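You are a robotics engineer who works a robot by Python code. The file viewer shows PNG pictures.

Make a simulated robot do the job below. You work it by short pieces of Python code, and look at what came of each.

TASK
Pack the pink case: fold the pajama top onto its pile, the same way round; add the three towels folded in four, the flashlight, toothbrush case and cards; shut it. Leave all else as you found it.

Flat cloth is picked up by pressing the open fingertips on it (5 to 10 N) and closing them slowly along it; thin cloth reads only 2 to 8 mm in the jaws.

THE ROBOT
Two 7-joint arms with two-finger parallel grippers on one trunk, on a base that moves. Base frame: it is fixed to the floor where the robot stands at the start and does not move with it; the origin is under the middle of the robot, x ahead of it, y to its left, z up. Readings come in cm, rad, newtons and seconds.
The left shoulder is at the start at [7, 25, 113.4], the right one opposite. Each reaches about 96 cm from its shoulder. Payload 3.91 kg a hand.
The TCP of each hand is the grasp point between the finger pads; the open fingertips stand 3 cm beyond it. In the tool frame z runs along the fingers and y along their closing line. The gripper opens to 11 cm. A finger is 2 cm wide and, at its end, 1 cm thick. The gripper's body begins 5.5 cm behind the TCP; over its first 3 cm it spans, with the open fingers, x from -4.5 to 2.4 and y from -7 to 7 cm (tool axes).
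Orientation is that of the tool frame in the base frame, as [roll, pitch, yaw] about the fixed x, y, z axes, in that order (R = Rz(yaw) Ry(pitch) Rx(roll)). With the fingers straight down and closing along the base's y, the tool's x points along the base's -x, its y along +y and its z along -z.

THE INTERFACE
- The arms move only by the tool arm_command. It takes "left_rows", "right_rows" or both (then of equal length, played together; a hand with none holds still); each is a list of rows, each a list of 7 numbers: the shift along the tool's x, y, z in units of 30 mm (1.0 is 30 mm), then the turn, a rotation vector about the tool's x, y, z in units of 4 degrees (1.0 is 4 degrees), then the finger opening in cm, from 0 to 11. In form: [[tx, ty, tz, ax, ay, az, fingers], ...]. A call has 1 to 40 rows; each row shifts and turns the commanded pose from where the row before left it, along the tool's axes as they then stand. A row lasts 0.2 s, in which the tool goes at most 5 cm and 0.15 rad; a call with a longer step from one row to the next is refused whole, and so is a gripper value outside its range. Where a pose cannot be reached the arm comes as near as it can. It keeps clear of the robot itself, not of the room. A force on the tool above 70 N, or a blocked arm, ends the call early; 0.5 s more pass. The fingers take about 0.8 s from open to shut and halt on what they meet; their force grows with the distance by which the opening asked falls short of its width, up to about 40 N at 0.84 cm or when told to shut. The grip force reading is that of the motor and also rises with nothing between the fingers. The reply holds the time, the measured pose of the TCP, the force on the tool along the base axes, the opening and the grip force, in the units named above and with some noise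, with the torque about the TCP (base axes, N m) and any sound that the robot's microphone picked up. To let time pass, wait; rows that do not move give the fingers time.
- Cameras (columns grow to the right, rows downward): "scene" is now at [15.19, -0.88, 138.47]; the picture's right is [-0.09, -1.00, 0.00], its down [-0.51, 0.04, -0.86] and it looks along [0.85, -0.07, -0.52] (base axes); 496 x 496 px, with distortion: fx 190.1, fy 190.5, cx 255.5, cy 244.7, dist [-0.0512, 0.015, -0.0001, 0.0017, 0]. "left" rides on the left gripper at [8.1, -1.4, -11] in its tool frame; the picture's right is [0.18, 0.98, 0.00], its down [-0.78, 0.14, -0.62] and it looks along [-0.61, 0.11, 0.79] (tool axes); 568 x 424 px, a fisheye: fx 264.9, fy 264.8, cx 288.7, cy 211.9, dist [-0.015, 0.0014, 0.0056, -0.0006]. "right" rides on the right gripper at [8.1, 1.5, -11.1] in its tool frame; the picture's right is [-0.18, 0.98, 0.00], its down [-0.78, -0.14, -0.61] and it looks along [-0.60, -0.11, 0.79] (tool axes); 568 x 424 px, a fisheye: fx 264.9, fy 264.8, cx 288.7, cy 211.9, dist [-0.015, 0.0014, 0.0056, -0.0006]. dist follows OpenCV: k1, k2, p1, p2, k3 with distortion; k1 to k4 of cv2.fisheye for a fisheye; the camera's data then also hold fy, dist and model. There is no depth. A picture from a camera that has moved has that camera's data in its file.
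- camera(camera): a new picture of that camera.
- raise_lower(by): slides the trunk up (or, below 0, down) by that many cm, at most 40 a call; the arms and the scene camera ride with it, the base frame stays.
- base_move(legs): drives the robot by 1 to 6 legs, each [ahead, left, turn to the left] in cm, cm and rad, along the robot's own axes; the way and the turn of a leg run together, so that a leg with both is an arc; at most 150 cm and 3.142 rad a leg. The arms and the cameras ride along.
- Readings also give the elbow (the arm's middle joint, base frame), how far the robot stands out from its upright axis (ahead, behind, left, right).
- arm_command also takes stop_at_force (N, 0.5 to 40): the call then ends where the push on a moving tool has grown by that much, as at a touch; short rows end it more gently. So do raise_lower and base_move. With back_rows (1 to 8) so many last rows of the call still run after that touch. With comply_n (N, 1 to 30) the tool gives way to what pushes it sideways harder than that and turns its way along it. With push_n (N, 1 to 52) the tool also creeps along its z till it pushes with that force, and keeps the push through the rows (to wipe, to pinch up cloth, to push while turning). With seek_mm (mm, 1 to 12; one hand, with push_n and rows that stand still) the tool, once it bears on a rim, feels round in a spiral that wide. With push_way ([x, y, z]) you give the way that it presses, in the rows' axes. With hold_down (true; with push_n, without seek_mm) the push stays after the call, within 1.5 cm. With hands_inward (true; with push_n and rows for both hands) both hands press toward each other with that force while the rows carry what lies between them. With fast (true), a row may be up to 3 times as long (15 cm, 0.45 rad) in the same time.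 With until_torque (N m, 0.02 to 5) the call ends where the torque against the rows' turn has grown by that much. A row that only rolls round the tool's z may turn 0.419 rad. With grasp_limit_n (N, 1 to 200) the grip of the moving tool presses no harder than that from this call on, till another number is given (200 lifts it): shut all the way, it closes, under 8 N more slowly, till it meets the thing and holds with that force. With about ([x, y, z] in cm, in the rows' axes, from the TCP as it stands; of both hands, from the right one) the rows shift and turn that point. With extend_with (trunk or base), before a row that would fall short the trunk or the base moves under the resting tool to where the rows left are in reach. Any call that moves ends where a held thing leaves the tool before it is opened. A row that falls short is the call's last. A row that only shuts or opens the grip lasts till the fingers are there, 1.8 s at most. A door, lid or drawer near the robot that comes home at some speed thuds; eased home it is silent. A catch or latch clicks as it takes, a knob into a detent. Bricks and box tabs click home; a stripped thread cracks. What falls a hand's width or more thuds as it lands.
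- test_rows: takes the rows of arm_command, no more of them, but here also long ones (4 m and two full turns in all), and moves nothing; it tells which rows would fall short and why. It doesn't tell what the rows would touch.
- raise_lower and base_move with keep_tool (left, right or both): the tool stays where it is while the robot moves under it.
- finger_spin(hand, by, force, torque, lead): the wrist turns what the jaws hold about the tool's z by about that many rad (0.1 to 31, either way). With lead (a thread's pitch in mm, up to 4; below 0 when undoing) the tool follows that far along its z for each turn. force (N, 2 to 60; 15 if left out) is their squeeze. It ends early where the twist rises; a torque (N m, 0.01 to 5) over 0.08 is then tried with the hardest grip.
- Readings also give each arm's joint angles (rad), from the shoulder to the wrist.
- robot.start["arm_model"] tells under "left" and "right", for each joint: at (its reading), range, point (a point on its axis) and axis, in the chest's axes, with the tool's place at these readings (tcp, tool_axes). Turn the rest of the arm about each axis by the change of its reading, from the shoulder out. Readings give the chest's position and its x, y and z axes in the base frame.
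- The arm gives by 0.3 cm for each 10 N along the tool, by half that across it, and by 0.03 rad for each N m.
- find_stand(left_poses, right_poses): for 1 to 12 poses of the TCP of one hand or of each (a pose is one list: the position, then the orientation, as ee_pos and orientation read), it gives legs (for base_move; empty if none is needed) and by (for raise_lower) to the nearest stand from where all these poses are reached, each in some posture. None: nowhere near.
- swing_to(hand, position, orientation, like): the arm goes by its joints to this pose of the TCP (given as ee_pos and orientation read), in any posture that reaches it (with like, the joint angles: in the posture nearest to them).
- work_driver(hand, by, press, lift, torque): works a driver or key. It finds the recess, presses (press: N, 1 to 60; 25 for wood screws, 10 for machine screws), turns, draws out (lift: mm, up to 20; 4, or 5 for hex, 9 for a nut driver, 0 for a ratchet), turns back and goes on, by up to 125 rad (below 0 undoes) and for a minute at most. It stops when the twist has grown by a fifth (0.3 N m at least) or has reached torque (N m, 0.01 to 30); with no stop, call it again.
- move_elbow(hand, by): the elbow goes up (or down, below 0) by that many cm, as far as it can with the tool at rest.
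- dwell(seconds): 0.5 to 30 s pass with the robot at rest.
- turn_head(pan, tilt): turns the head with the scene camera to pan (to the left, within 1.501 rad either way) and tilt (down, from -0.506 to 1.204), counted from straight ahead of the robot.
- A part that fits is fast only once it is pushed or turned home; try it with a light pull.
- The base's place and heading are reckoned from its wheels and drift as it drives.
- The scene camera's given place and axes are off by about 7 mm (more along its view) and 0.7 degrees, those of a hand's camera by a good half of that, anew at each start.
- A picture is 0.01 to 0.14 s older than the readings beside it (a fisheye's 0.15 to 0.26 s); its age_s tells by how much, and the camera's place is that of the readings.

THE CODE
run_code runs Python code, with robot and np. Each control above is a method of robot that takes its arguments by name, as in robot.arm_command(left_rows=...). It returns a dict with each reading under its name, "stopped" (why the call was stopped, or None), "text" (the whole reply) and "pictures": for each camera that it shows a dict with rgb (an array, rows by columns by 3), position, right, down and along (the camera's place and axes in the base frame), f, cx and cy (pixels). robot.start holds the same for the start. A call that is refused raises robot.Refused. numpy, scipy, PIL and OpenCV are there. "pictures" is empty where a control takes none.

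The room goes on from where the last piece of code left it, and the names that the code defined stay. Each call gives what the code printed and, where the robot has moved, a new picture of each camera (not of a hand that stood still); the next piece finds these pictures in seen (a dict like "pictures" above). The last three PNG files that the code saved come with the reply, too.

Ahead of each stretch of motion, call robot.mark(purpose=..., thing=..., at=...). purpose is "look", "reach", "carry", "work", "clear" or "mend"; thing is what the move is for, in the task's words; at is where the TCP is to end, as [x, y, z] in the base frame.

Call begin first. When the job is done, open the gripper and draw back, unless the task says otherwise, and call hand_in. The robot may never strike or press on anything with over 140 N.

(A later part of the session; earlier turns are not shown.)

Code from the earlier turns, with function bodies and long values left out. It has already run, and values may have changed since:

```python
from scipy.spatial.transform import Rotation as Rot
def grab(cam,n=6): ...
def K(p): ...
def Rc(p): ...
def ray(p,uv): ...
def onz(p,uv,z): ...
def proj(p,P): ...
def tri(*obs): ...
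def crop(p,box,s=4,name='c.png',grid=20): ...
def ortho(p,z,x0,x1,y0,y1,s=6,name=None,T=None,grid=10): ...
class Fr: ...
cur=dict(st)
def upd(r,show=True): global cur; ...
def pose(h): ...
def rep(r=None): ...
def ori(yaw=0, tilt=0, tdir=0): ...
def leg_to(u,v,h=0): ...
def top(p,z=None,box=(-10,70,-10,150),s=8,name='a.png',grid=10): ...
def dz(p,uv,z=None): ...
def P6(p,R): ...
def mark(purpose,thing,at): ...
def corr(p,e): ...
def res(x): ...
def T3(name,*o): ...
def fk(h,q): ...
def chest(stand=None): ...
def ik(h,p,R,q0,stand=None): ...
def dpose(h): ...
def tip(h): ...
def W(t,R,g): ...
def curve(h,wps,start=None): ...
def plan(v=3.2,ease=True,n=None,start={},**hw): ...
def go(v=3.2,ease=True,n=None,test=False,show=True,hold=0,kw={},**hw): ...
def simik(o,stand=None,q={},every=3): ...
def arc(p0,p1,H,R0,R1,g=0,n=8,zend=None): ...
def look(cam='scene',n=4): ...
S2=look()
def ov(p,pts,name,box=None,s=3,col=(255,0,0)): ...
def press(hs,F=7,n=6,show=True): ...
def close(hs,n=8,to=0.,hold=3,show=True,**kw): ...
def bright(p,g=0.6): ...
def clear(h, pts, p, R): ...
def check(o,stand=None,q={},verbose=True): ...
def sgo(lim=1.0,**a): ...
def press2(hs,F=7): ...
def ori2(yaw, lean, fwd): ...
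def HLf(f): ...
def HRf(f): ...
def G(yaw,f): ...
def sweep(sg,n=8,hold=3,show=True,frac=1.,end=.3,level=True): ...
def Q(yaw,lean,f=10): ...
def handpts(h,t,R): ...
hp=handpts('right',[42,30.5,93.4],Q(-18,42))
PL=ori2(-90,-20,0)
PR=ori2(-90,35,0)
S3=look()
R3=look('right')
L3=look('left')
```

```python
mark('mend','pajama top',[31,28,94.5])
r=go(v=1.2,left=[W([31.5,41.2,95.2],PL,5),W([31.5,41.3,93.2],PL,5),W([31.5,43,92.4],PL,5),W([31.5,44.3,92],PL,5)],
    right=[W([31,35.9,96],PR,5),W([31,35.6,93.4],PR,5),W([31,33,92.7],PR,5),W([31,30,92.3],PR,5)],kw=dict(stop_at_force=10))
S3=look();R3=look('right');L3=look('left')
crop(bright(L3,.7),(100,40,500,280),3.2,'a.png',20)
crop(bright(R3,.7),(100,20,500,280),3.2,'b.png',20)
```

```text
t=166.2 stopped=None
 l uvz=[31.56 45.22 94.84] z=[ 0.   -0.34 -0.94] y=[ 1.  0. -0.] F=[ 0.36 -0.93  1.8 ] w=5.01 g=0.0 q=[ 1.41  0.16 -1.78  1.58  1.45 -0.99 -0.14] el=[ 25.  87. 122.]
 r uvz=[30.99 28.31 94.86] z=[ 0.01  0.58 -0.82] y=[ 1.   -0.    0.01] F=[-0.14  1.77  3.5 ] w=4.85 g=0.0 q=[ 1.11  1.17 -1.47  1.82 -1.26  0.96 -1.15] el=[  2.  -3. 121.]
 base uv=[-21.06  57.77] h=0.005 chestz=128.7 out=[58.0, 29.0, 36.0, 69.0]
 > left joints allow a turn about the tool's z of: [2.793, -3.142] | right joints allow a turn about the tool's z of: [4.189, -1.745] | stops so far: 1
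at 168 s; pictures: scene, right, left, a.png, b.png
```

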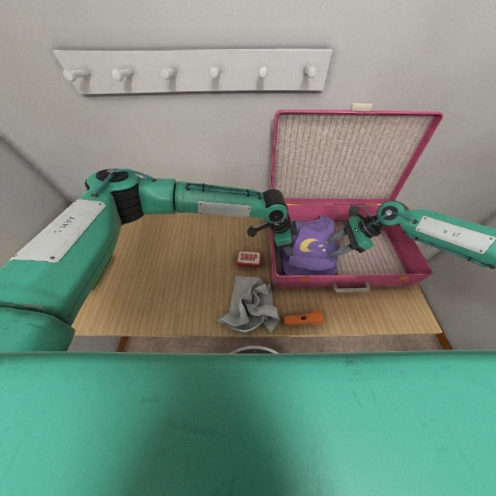

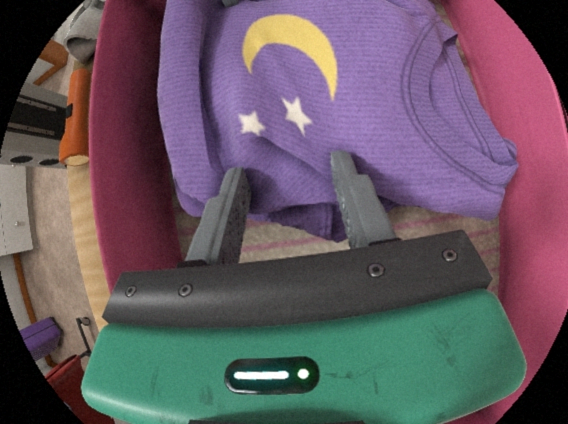

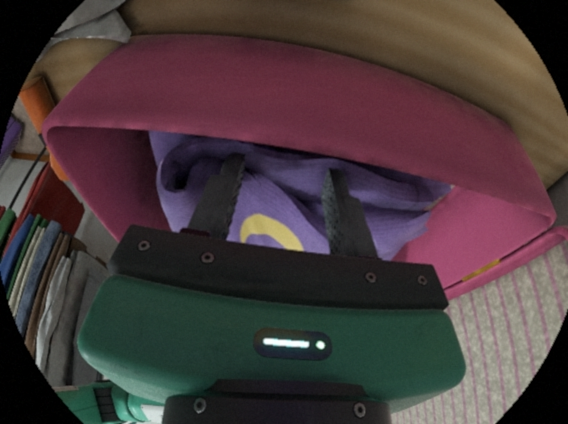

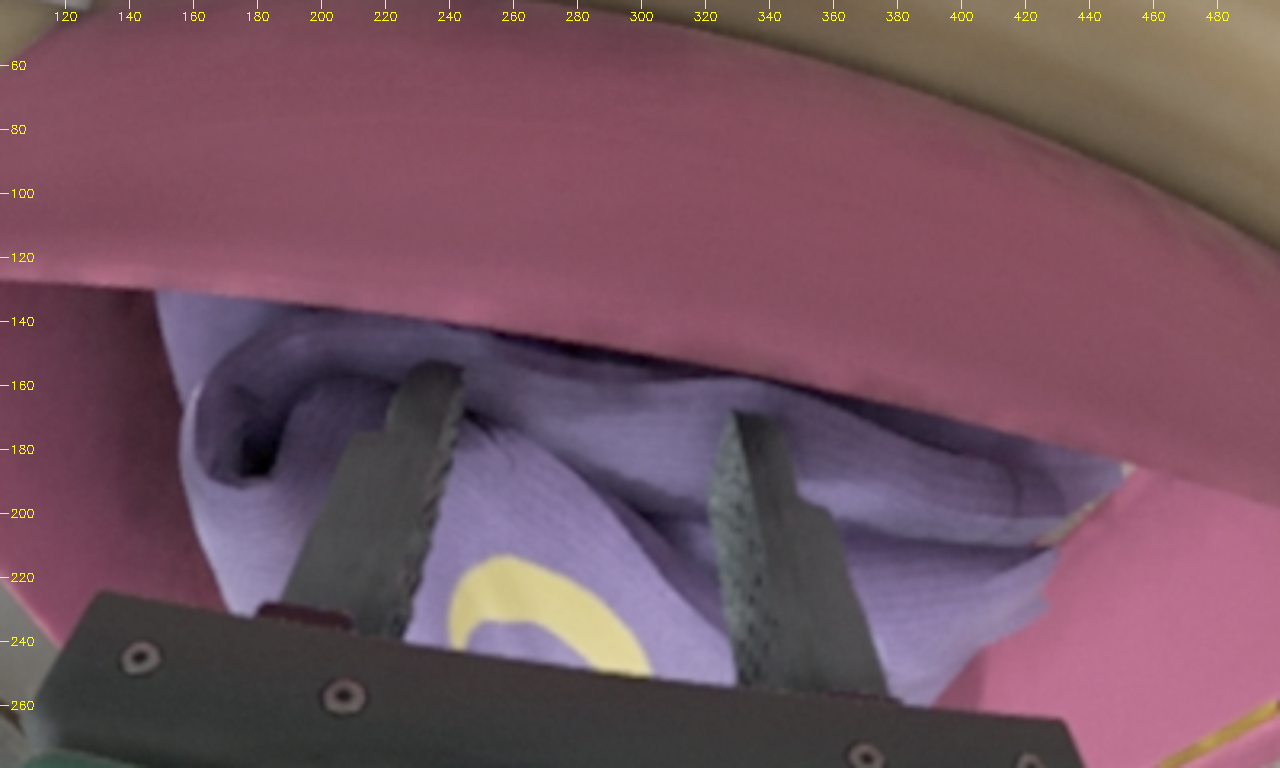

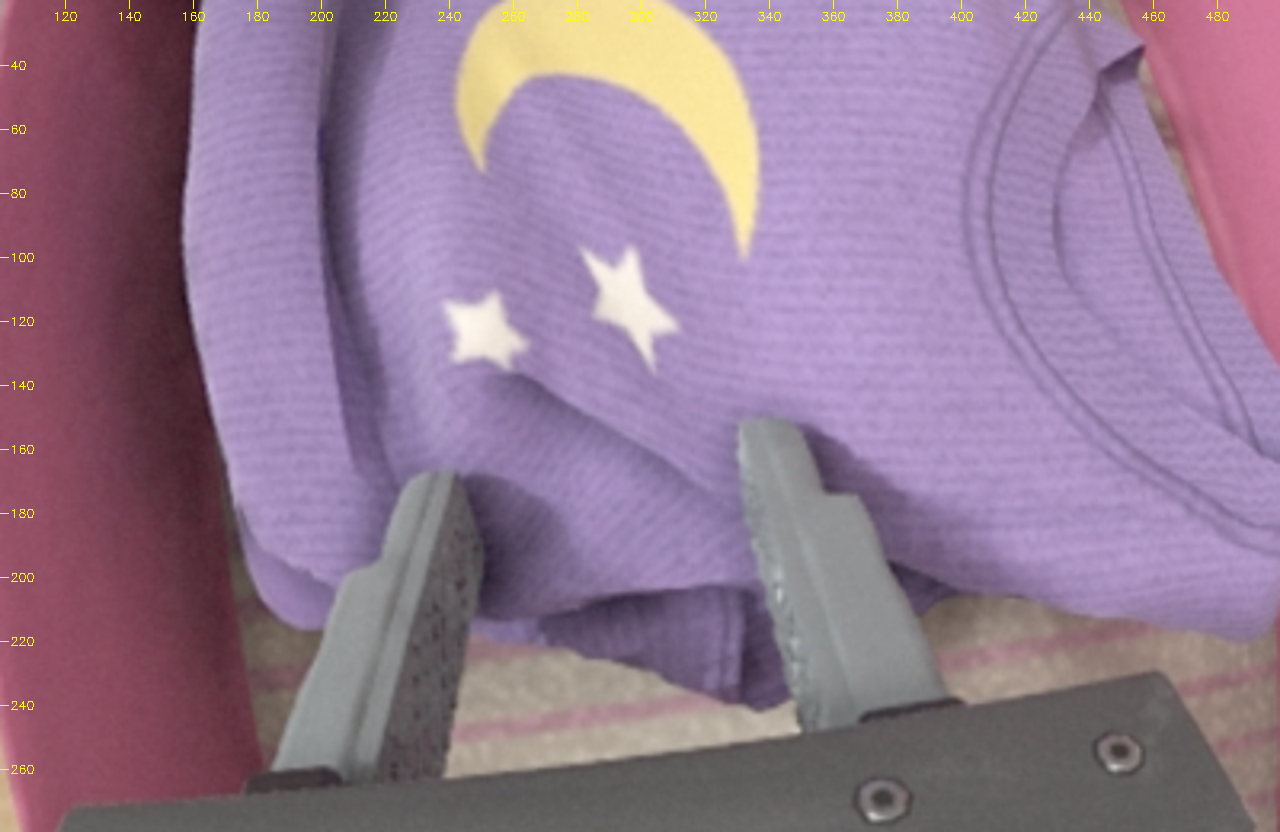

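```python
sgo(v=2.4,lim=-2,left=[W([31.5,44.3,97],PL,5),W([32,47,104],ori2(-90,-12,0),4)],right=[W([31,29.5,97],PR,5),W([31,27,104],ori2(-90,20,0),4)])
S3=look(n=8);R3=look('right');L3=look('left')
crop(bright(S3,.7),(262,195,352,290),11,'a.png',10)
crop(bright(L3,.7),(140,100,440,300),4,'b.png',20)
crop(bright(R3,.7),(140,0,480,220),3.6,'c.png',20)
```

```text
left {'rim': (3.1, 0)} ikerr 0.0 end q [ 1.61  0.17 -1.7   1.63  1.63 -1.24 -0.13] el [ 25.  88. 130.]
right {'rim': (0.7, 0)} ikerr 0.0 end q [ 1.36  1.2  -1.43  1.93 -1.39  1.32 -0.87] el [  2.  -4. 126.]
arm gap 16.9 at 0
t=170.5 stopped=None
 l uvz=[ 31.96  47.71 106.92] z=[-0.   -0.21 -0.98] y=[ 1.  0. -0.] F=[-0.15 -0.16  0.2 ] w=4.03 g=0.0 q=[ 1.62  0.18 -1.71  1.65  1.64 -1.23 -0.12] el=[ 25.  88. 130.]
 r uvz=[ 31.09  25.98 106.78] z=[-0.    0.34 -0.94] y=[ 1.  0. -0.] F=[-0.08 -0.35 -0.2 ] w=3.96 g=0.0 q=[ 1.42  1.2  -1.48  1.94 -1.38  1.31 -0.87] el=[  2.  -4. 126.]
 base uv=[-21.06  57.77] h=0.005 chestz=128.5 out=[59.0, 29.0, 36.0, 69.0]
 > left joints allow a turn about the tool's z of: [2.793, -3.142] | right joints allow a turn about the tool's z of: [3.84, -2.094] | stops so far: 1
at 170 s; pictures: scene, right, left, a.png, b.png, c.png
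```

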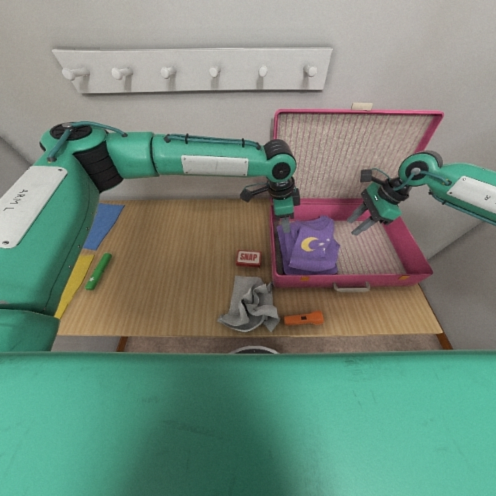

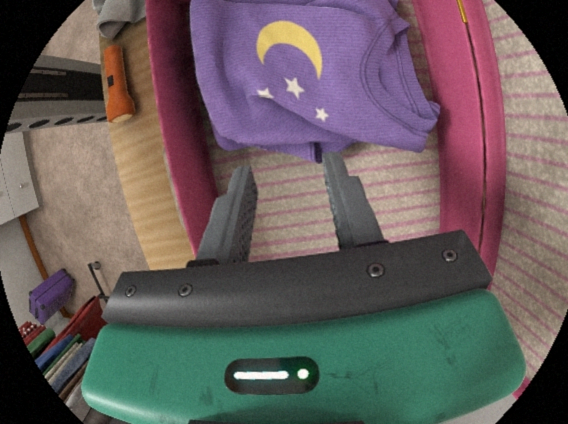

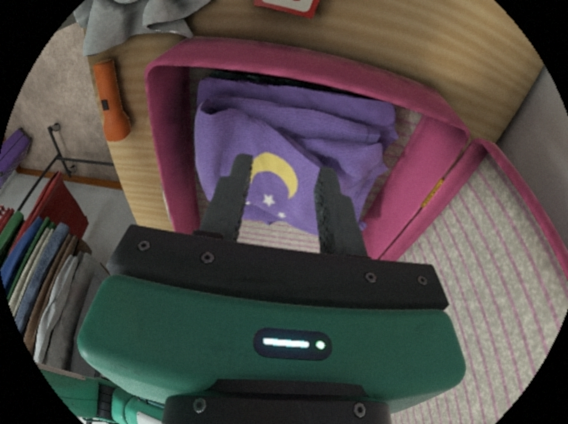

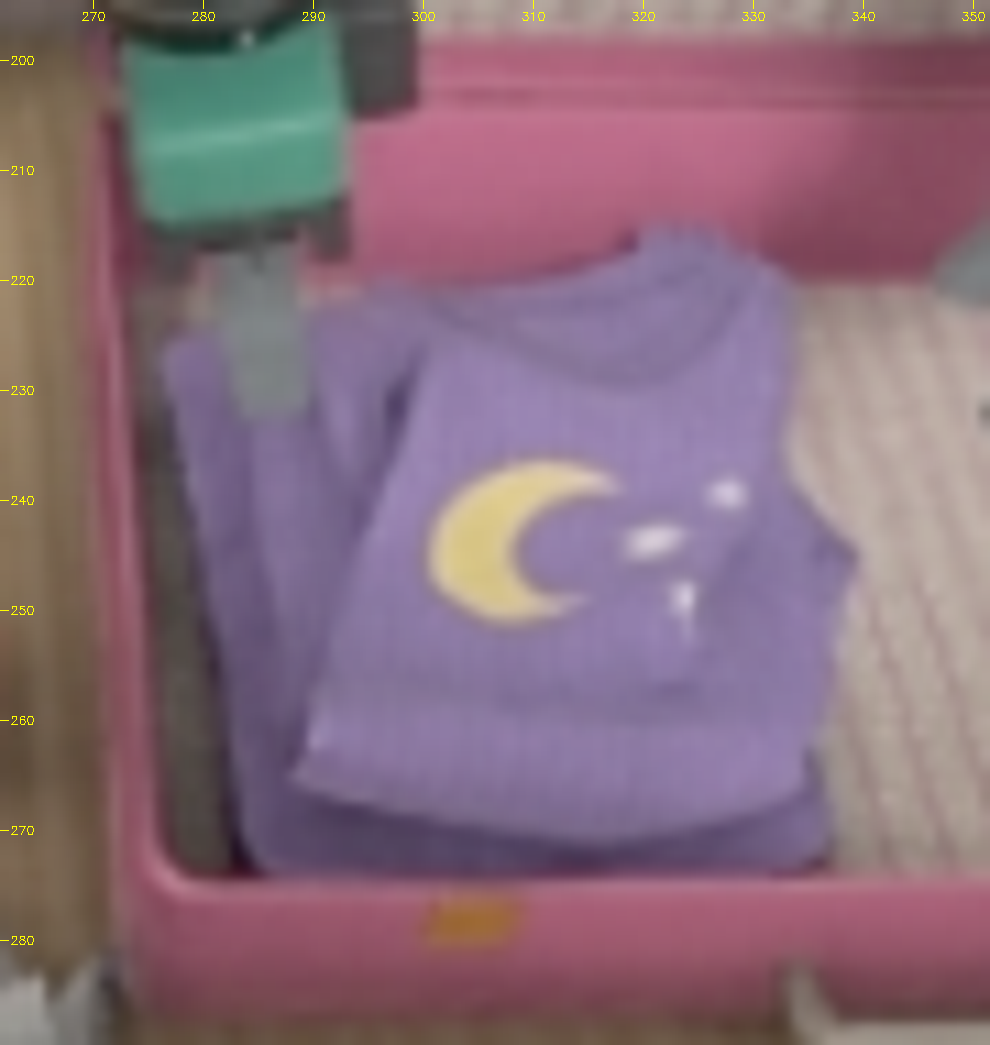

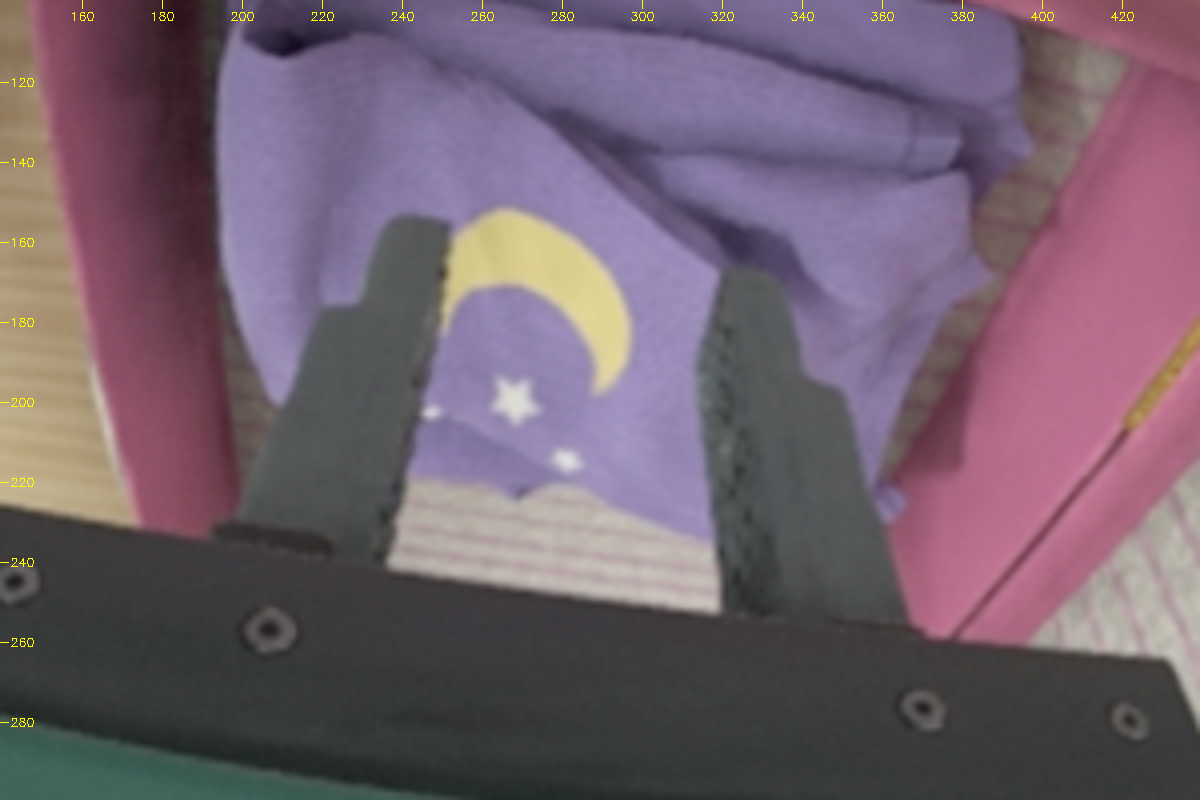

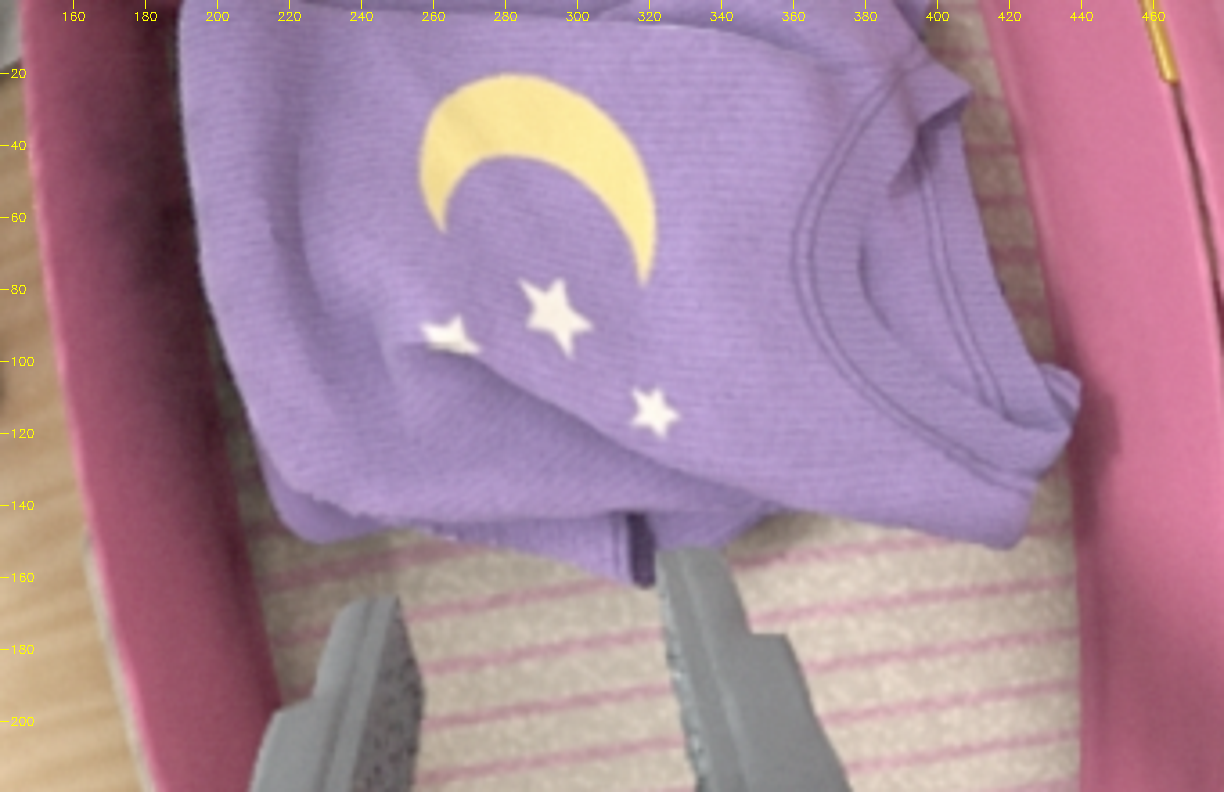

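```python
T3('L collar pt',(L3,(387,170)),(R3,(409,25)))
T3('R collar pt',(L3,(365,226)),(R3,(438,108)))
T3('R shoulder',(S3,(332,219)),(R3,(421,151)))
for z in (91.5,92.5): print(z,'L shoulder',dz(L3,(381,143),z),'hem L',dz(L3,(378,130),z))
S2c=S2
crop(S2,(150,35,450,100),4,'a.png',10)
crop(S3,(40,35,340,100),4,'b.png',10)
```

```text
L collar pt [45.73 40.13 92.23] [0.26, 0.26]
R collar pt [46.57 30.39 93.62] [0.31, 0.31]
R shoulder [44.29 25.86 93.34] [0.17, 0.17]
91.5 L shoulder [43.37 43.33 91.5 ] hem L [42.33 44.91 91.5 ]
92.5 L shoulder [42.87 43.92 92.5 ] hem L [41.86 45.44 92.5 ]
at 170 s; pictures: a.png, b.png
```

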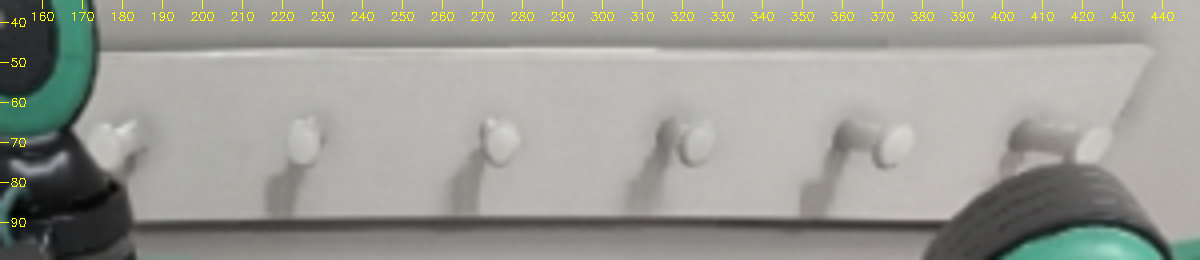

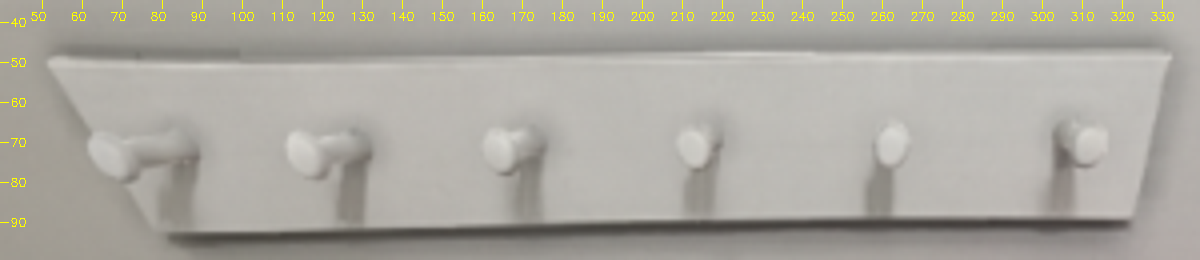

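```python
T3('peg4',(S2,(323,70)),(S3,(213,71))); T3('peg2',(S2,(225,70)),(S3,(115,73)))
mark('mend','pajama top',[44.5,41,95])
CL=ori2(-90,-16,6); CR=ori2(-90,28,6)
sgo(v=2.8,left=[W([39,43,101],CL,3.6),W([44.3,40.2,96],CL,3.6)],right=[W([38,27.5,102],CR,3.6),W([44.3,28.6,96.5],CR,3.6)])
S3=look();R3=look('right');L3=look('left')
ov(bright(L3,.7),[[45.7,40.1,92.2],[42.5,40.2,92.2],[46.1,40.2,91.3]],'a.png',(100,20,460,260),3.4)
ov(bright(R3,.7),[[46.6,30.4,93.6],[42.5,28.6,93],[46.1,28.6,92]],'b.png',(100,20,460,260),3.4)
```

```text
peg4 [ 55.54  67.37 136.37] [0.06, 0.06]
peg2 [ 54.68  92.14 136.45] [0.07, 0.07]
left {'rim': (6.6, 8), 'lid': (0.2, 8)} ikerr 0.0 end q [ 1.46 -0.06 -1.73  1.09  1.57 -1.09 -0.45] el [ 25.  79. 124.]
right {'rim': (5.1, 8), 'lid': (-0.5, 8)} ikerr 0.0 end q [ 1.28  0.95 -1.47  1.48 -1.32  1.11 -1.19] el [ 10.   1. 122.]
arm gap 13.8 at 8
NOT RUN: every row is in reach
Traceback (most recent call last):
  File "code55", line 5, in <module>
    sgo(v=2.8,left=[W([39,43,101],CL,3.6),W([44.3,40.2,96],CL,3.6)],right=[W([38,27.5,102],CR,3.6),W([44.3,28.6,96.5],CR,3.6)])
    ~~~^^^^^^^^^^^^^^^^^^^^^^^^^^^^^^^^^^^^^^^^^^^^^^^^^^^^^^^^^^^^^^^^^^^^^^^^^^^^^^^^^^^^^^^^^^^^^^^^^^^^^^^^^^^^^^^^^^^^^^^^
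  File "code21", line 48, in sgo
    if m<lim or 'every row is in reach' not in t: print('NOT RUN:',t); raise RuntimeError('plan refused')
                                                                       ^^^^^^^^^^^^^^^^^^^^^^^^^^^^^^^^^^
RuntimeError: plan refused
at 170 s; pictures: scene
```

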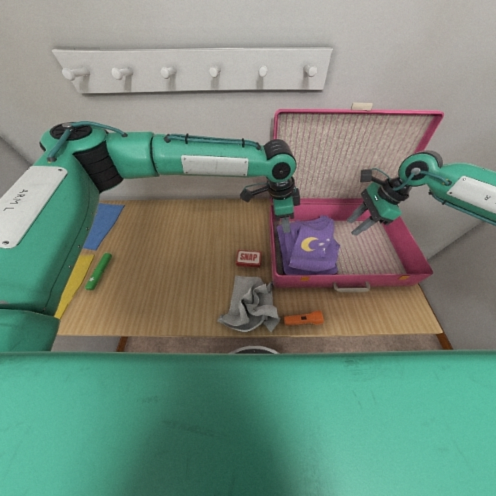

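```python
CL=ori2(-90,-16,9); CR=ori2(-90,26,9)
sgo(lim=-1,v=2.8,left=[W([39,43,101],CL,3.6),W([44.3,40.2,96],CL,3.6)],right=[W([38,27.5,102],CR,3.6),W([44.3,28.6,96.5],CR,3.6)])
S3=look();R3=look('right');L3=look('left')
ov(bright(L3,.7),[[45.7,40.1,92.2],[42.5,40.2,92.2],[46.1,40.2,91.3]],'a.png',(100,20,460,260),3.4)
ov(bright(R3,.7),[[46.6,30.4,93.6],[42.5,28.6,93],[46.1,28.6,92]],'b.png',(100,20,460,260),3.4)
```

```text
left {'rim': (6.2, 8), 'lid': (0.7, 8)} ikerr 0.0 end q [ 1.47 -0.04 -1.75  1.13  1.52 -1.05 -0.4 ] el [ 25.  79. 124.]
right {'rim': (4.9, 8), 'lid': (0.1, 8)} ikerr 0.0 end q [ 1.29  0.97 -1.48  1.53 -1.38  1.06 -1.15] el [  9.   1. 122.]
arm gap 13.7 at 8
t=172.5 stopped=None
 l uvz=[43.83 41.   98.82] z=[ 0.15 -0.27 -0.95] y=[ 0.99 -0.    0.16] F=[ 0.07 -0.19  0.1 ] w=3.59 g=0.1 q=[ 1.48 -0.04 -1.75  1.15  1.5  -1.06 -0.38] el=[ 25.  79. 124.]
 r uvz=[43.87 27.29 99.14] z=[ 0.14  0.44 -0.89] y=[0.99 0.   0.16] F=[-0.08 -0.35  0.  ] w=3.66 g=0.0 q=[ 1.28  0.98 -1.47  1.55 -1.4   1.07 -1.14] el=[  9.   1. 122.]
 base uv=[-21.06  57.77] h=0.005 chestz=128.6 out=[70.0, 29.0, 31.0, 65.0]
 > left joints allow a turn about the tool's z of: [2.618, -3.316] | right joints allow a turn about the tool's z of: [4.189, -1.745] | stops so far: 1
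at 172 s; pictures: scene, right, left, a.png, b.png
```

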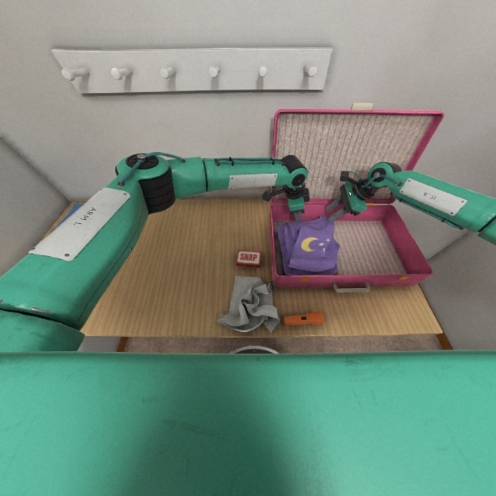

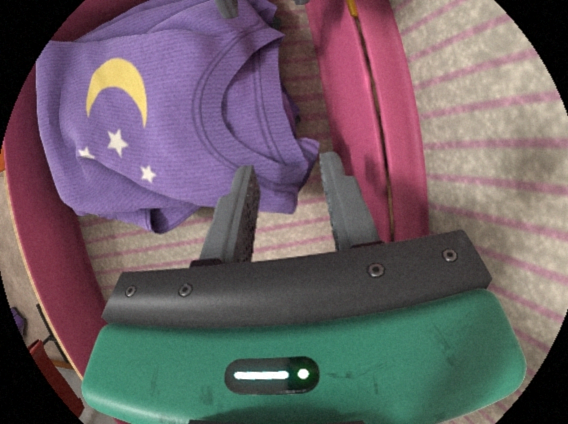

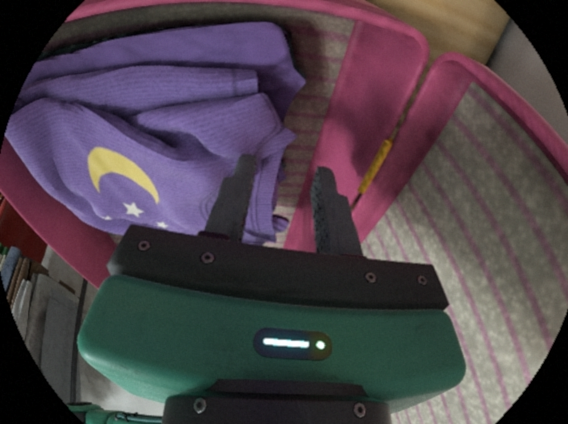

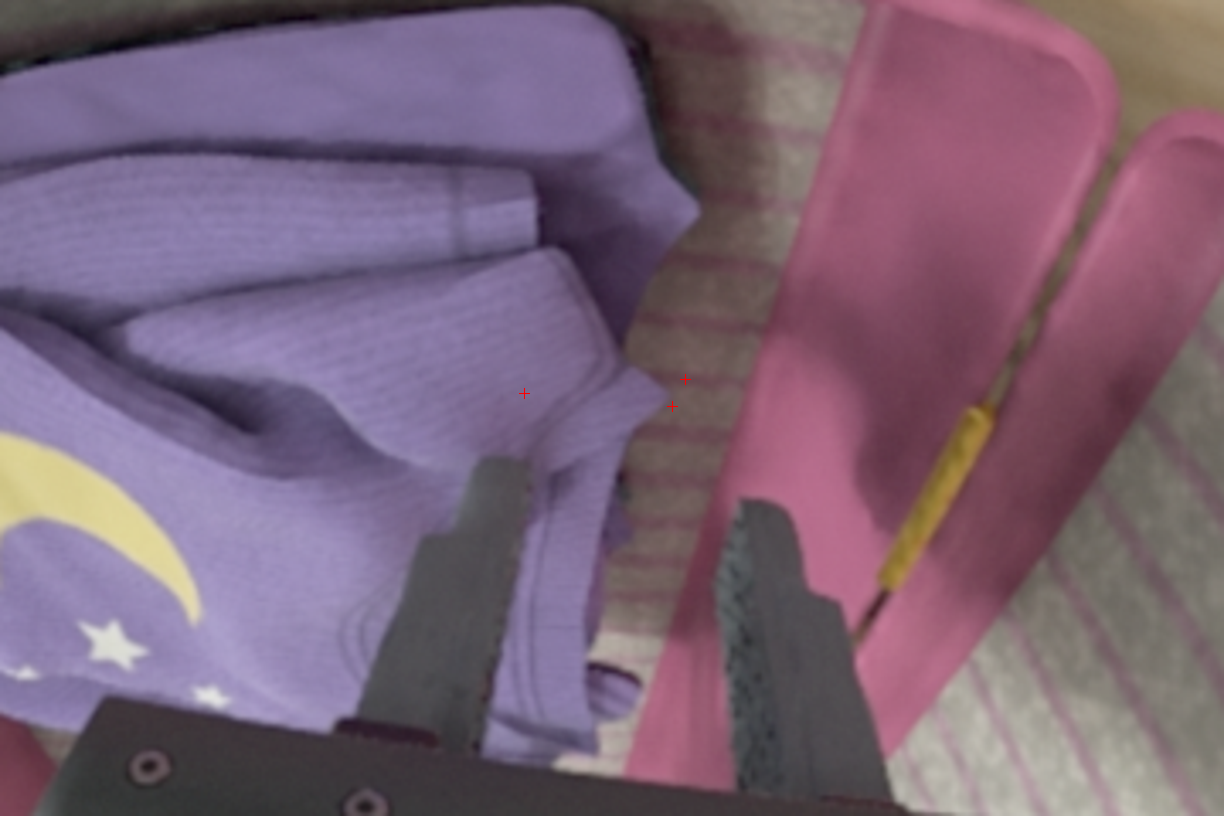

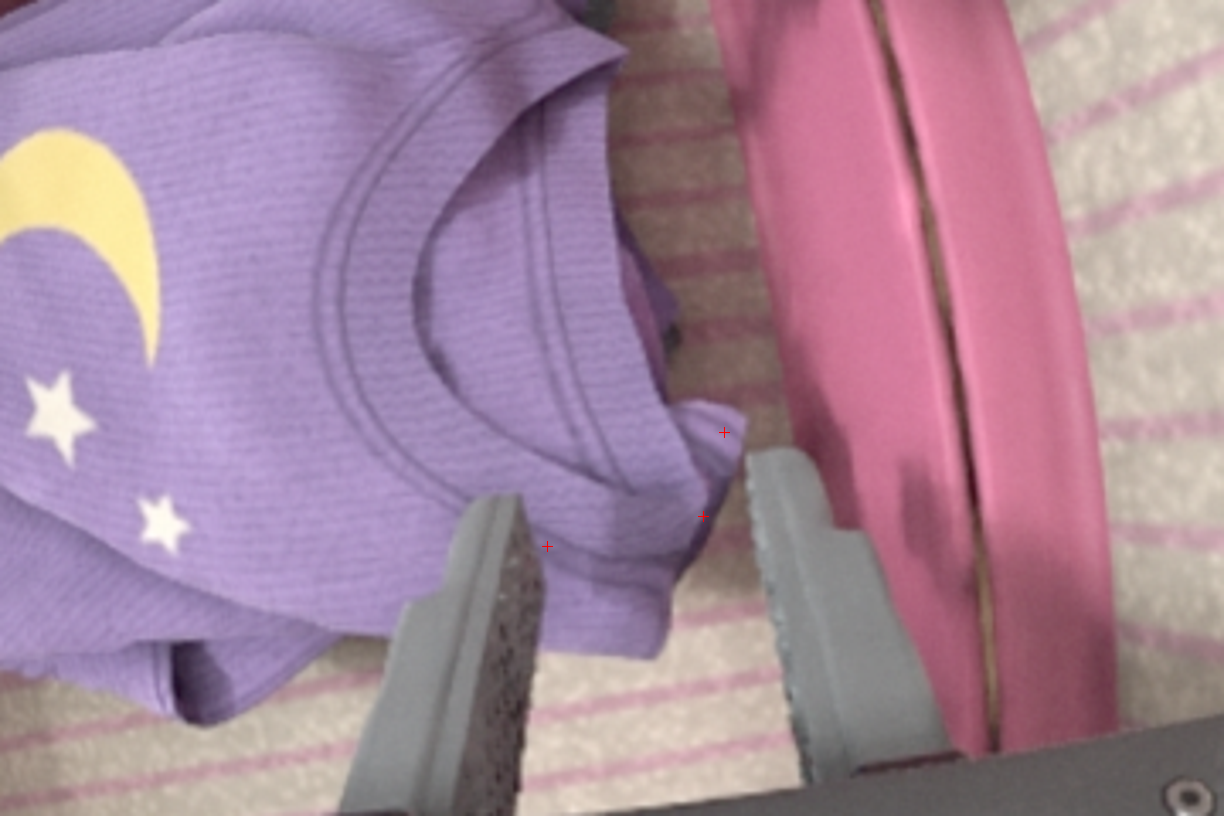

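```python
T3('L collar',(L3,(295.6,135.3)),(R3,(284.4,35.3))); T3('R collar',(L3,(275.6,240.6)),(R3,(308,167)))
go(v=1.2,left=[W([44.3,40.3,91.3],CL,3.8)],right=[W([44.4,28.7,92.0],CR,4.2)],kw=dict(stop_at_force=5))
R3=look('right');L3=look('left')
crop(bright(L3,.7),(140,60,420,260),4,'a.png',20)
crop(bright(R3,.7),(140,60,420,260),4,'b.png',20)
```

```text
L collar [45.93 40.19 91.92] [0.33, 0.33]
R collar [45.66 29.01 94.48] [0.24, 0.24]
t=174.9 stopped=stopped in row 6 (left hand): the force on the tool changed by as much as was asked; the commanded pose now lies on the row's line, as far along as the tool got
 l uvz=[43.88 41.08 95.27] z=[ 0.15 -0.28 -0.95] y=[ 0.99 -0.    0.15] F=[ 0.05 -0.41  3.  ] w=3.59 g=0.0 q=[ 1.42 -0.05 -1.76  1.11  1.47 -1.02 -0.4 ] el=[ 25.  79. 122.]
 r uvz=[43.94 27.42 95.53] z=[ 0.14  0.43 -0.89] y=[0.99 0.   0.16] F=[ 0.12 -0.6   0.3 ] w=4.26 g=0.2 q=[ 1.23  0.96 -1.48  1.52 -1.42  1.02 -1.17] el=[  9.   1. 120.]
 base uv=[-21.06  57.77] h=0.005 chestz=128.6 out=[70.0, 29.0, 31.0, 64.0]
 > left joints allow a turn about the tool's z of: [2.443, -3.491] | right joints allow a turn about the tool's z of: [4.189, -1.745] | stops so far: 1 | stopped in row 6 (left hand): the force on the tool changed by as much as was asked; the commanded pose now lies on the row's line, as far along as the tool got
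at 175 s; pictures: scene, right, left, a.png, b.png
```

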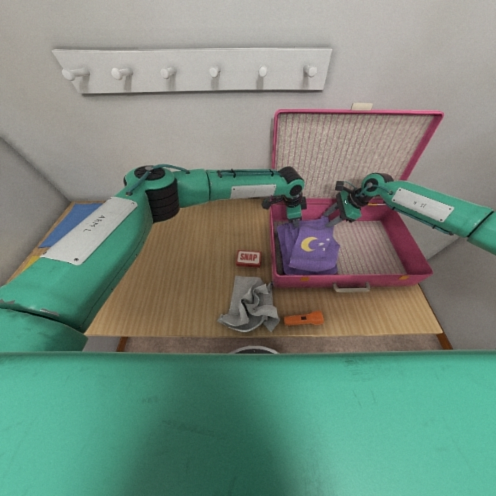

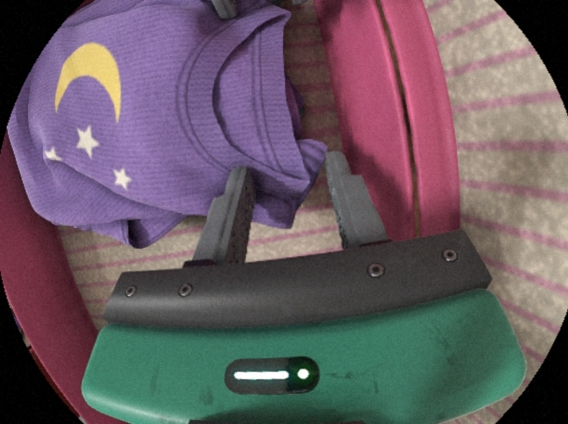

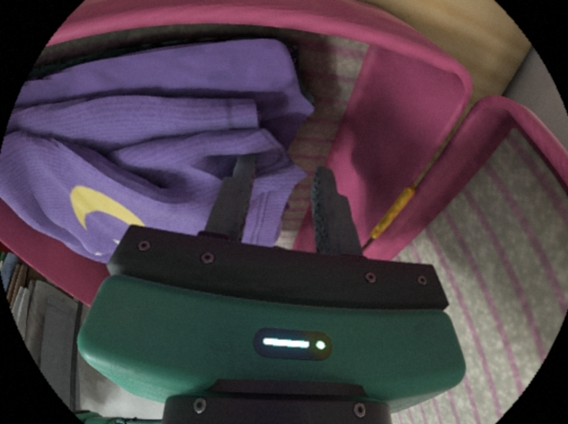

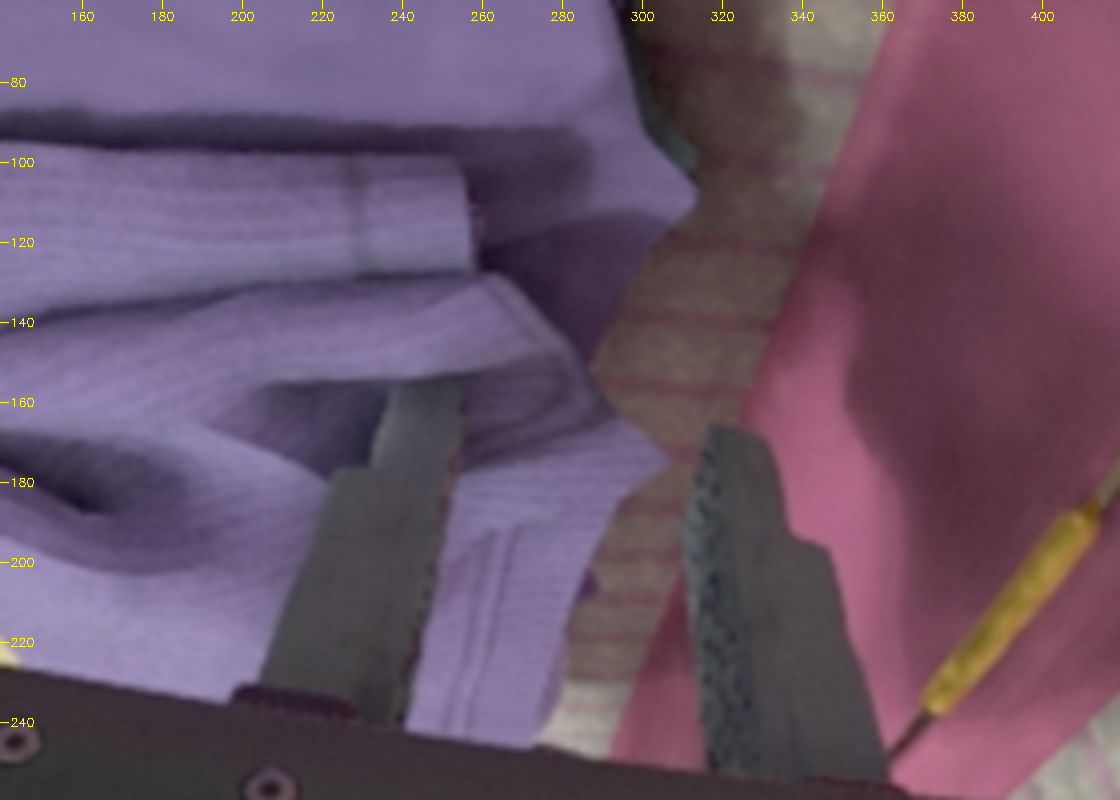

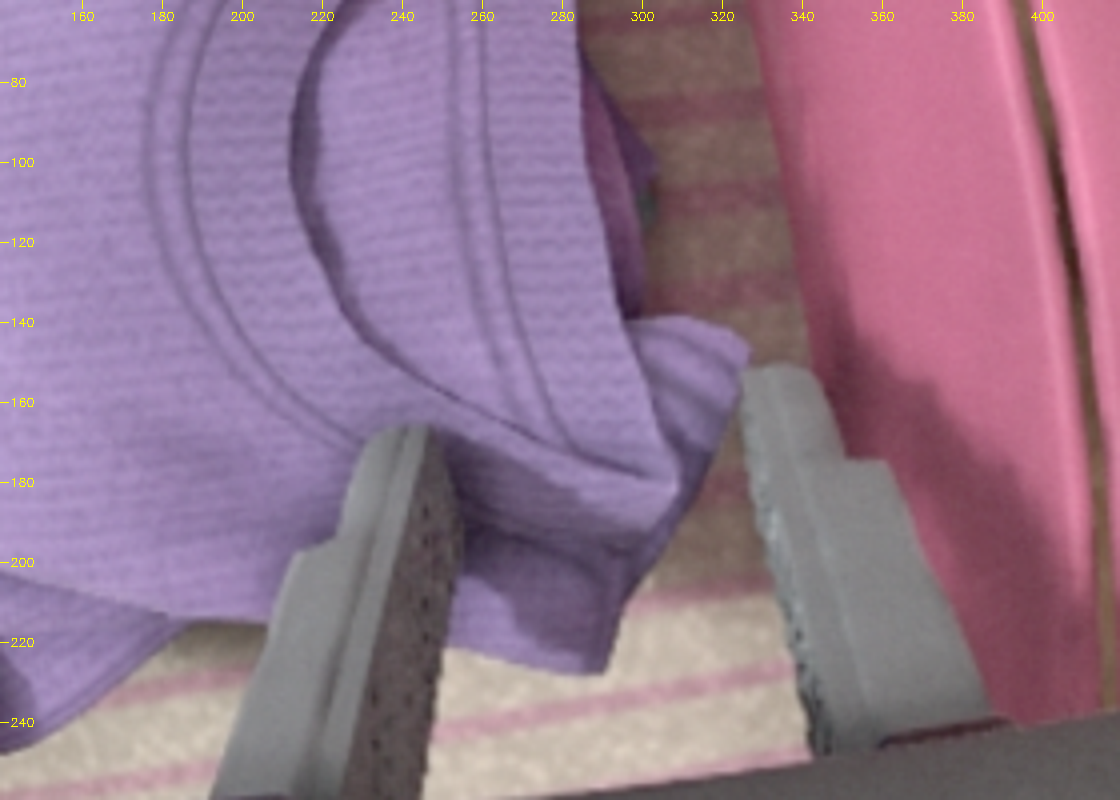

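```python
sweep({'left':-1,'right':-1},n=7,frac=.85,end=.5)
if cur['left_gripper_width']>.12 and cur['right_gripper_width']>.12:
    def CLf(f): return ori2(-90,-16,f)
    def CRf(f): return ori2(-90,22,f)
    sgo(lim=-1,v=2.2,left=[W([42,40.5,97],CLf(9),0),W([36,41.5,107],CLf(9),0),W([32,42,116],CLf(12),0)],right=[W([42,29,97.5],CRf(9),0),W([36,30,107],CRf(9),0),W([32,30.5,116],CRf(12),0)])
    S3=look(); crop(bright(S3,.7),(252,150,392,300),7,'a.png',10)
```

```text
t=177.6 stopped=None
 l uvz=[42.46 41.07 95.16] z=[ 0.15 -0.28 -0.95] y=[ 0.99 -0.    0.15] F=[ 0.24 -0.34  0.2 ] w=0.00 g=31.0 q=[ 1.42 -0.03 -1.77  1.18  1.44 -1.02 -0.35] el=[ 25.  80. 122.]
 r uvz=[42.4  27.52 95.57] z=[ 0.14  0.44 -0.89] y=[0.99 0.   0.15] F=[ 0.01 -0.85  0.7 ] w=0.23 g=39.9 q=[ 1.22  0.99 -1.48  1.57 -1.43  1.01 -1.14] el=[  8.   1. 121.]
 base uv=[-21.06  57.77] h=0.005 chestz=128.6 out=[68.0, 29.0, 31.0, 65.0]
 > left joints allow a turn about the tool's z of: [2.618, -3.316] | right joints allow a turn about the tool's z of: [4.189, -1.745] | stops so far: 1
at 178 s; pictures: scene, right, left
```

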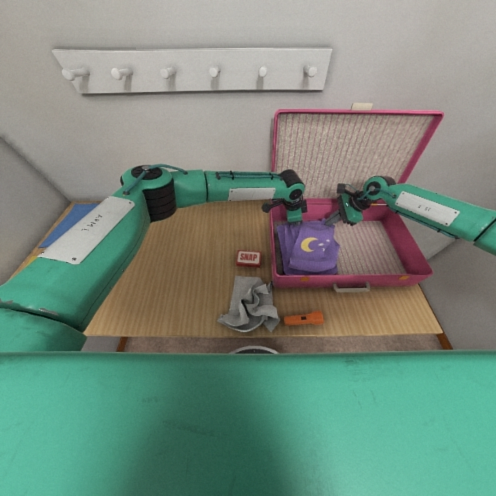

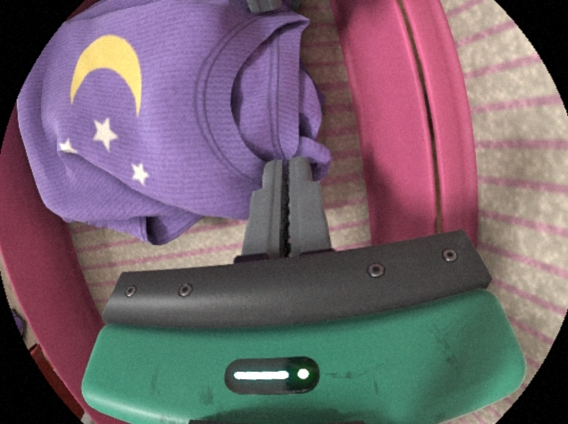

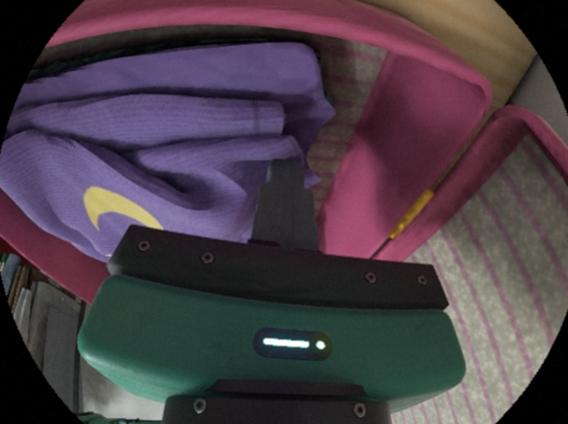

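```python
CL=ori2(-90,-16,3)
sgo(lim=-2,v=1.6,left=[W([43.3,40.2,94],ori2(-90,-16,6),1.5),W([44,39.5,96],CL,4.0)],right=[W([43.3,28.6,95],CR,0),W([43.8,28.2,97.5],CR,0)],hold=1)
R3=look('right');L3=look('left')
crop(bright(L3,.7),(140,60,420,260),4,'a.png',20)
crop(bright(R3,.7),(140,0,420,200),4,'b.png',20)
```

```text
left {'rim': (2.5, 0), 'lid': (-0.1, 5)} ikerr 0.0 end q [ 1.44 -0.08 -1.69  1.03  1.59 -1.14 -0.48] el [ 25.  78. 123.]
right {'rim': (1.4, 0), 'lid': (0.6, 1)} ikerr 0.0 end q [ 1.28  0.99 -1.45  1.56 -1.39  1.09 -1.14] el [  9.   0. 122.]
arm gap 13.5 at 5
t=179.0 stopped=None
 l uvz=[43.81 40.27 98.85] z=[ 0.06 -0.27 -0.96] y=[1.   0.01 0.06] F=[ 0.04 -0.09  0.1 ] w=4.00 g=0.0 q=[ 1.44 -0.07 -1.68  1.06  1.57 -1.14 -0.45] el=[ 25.  78. 123.]
 r uvz=[ 43.4   26.86 100.14] z=[ 0.14  0.44 -0.89] y=[0.99 0.   0.15] F=[-0.23 -0.52 -0.3 ] w=0.23 g=40.1 q=[ 1.28  1.   -1.44  1.57 -1.4   1.09 -1.13] el=[  8.   0. 122.]
 base uv=[-21.06  57.77] h=0.005 chestz=128.6 out=[70.0, 29.0, 31.0, 65.0]
 > left joints allow a turn about the tool's z of: [2.443, -3.491] | right joints allow a turn about the tool's z of: [4.189, -1.745] | stops so far: 1
at 179 s; pictures: scene, right, left, a.png, b.png
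```

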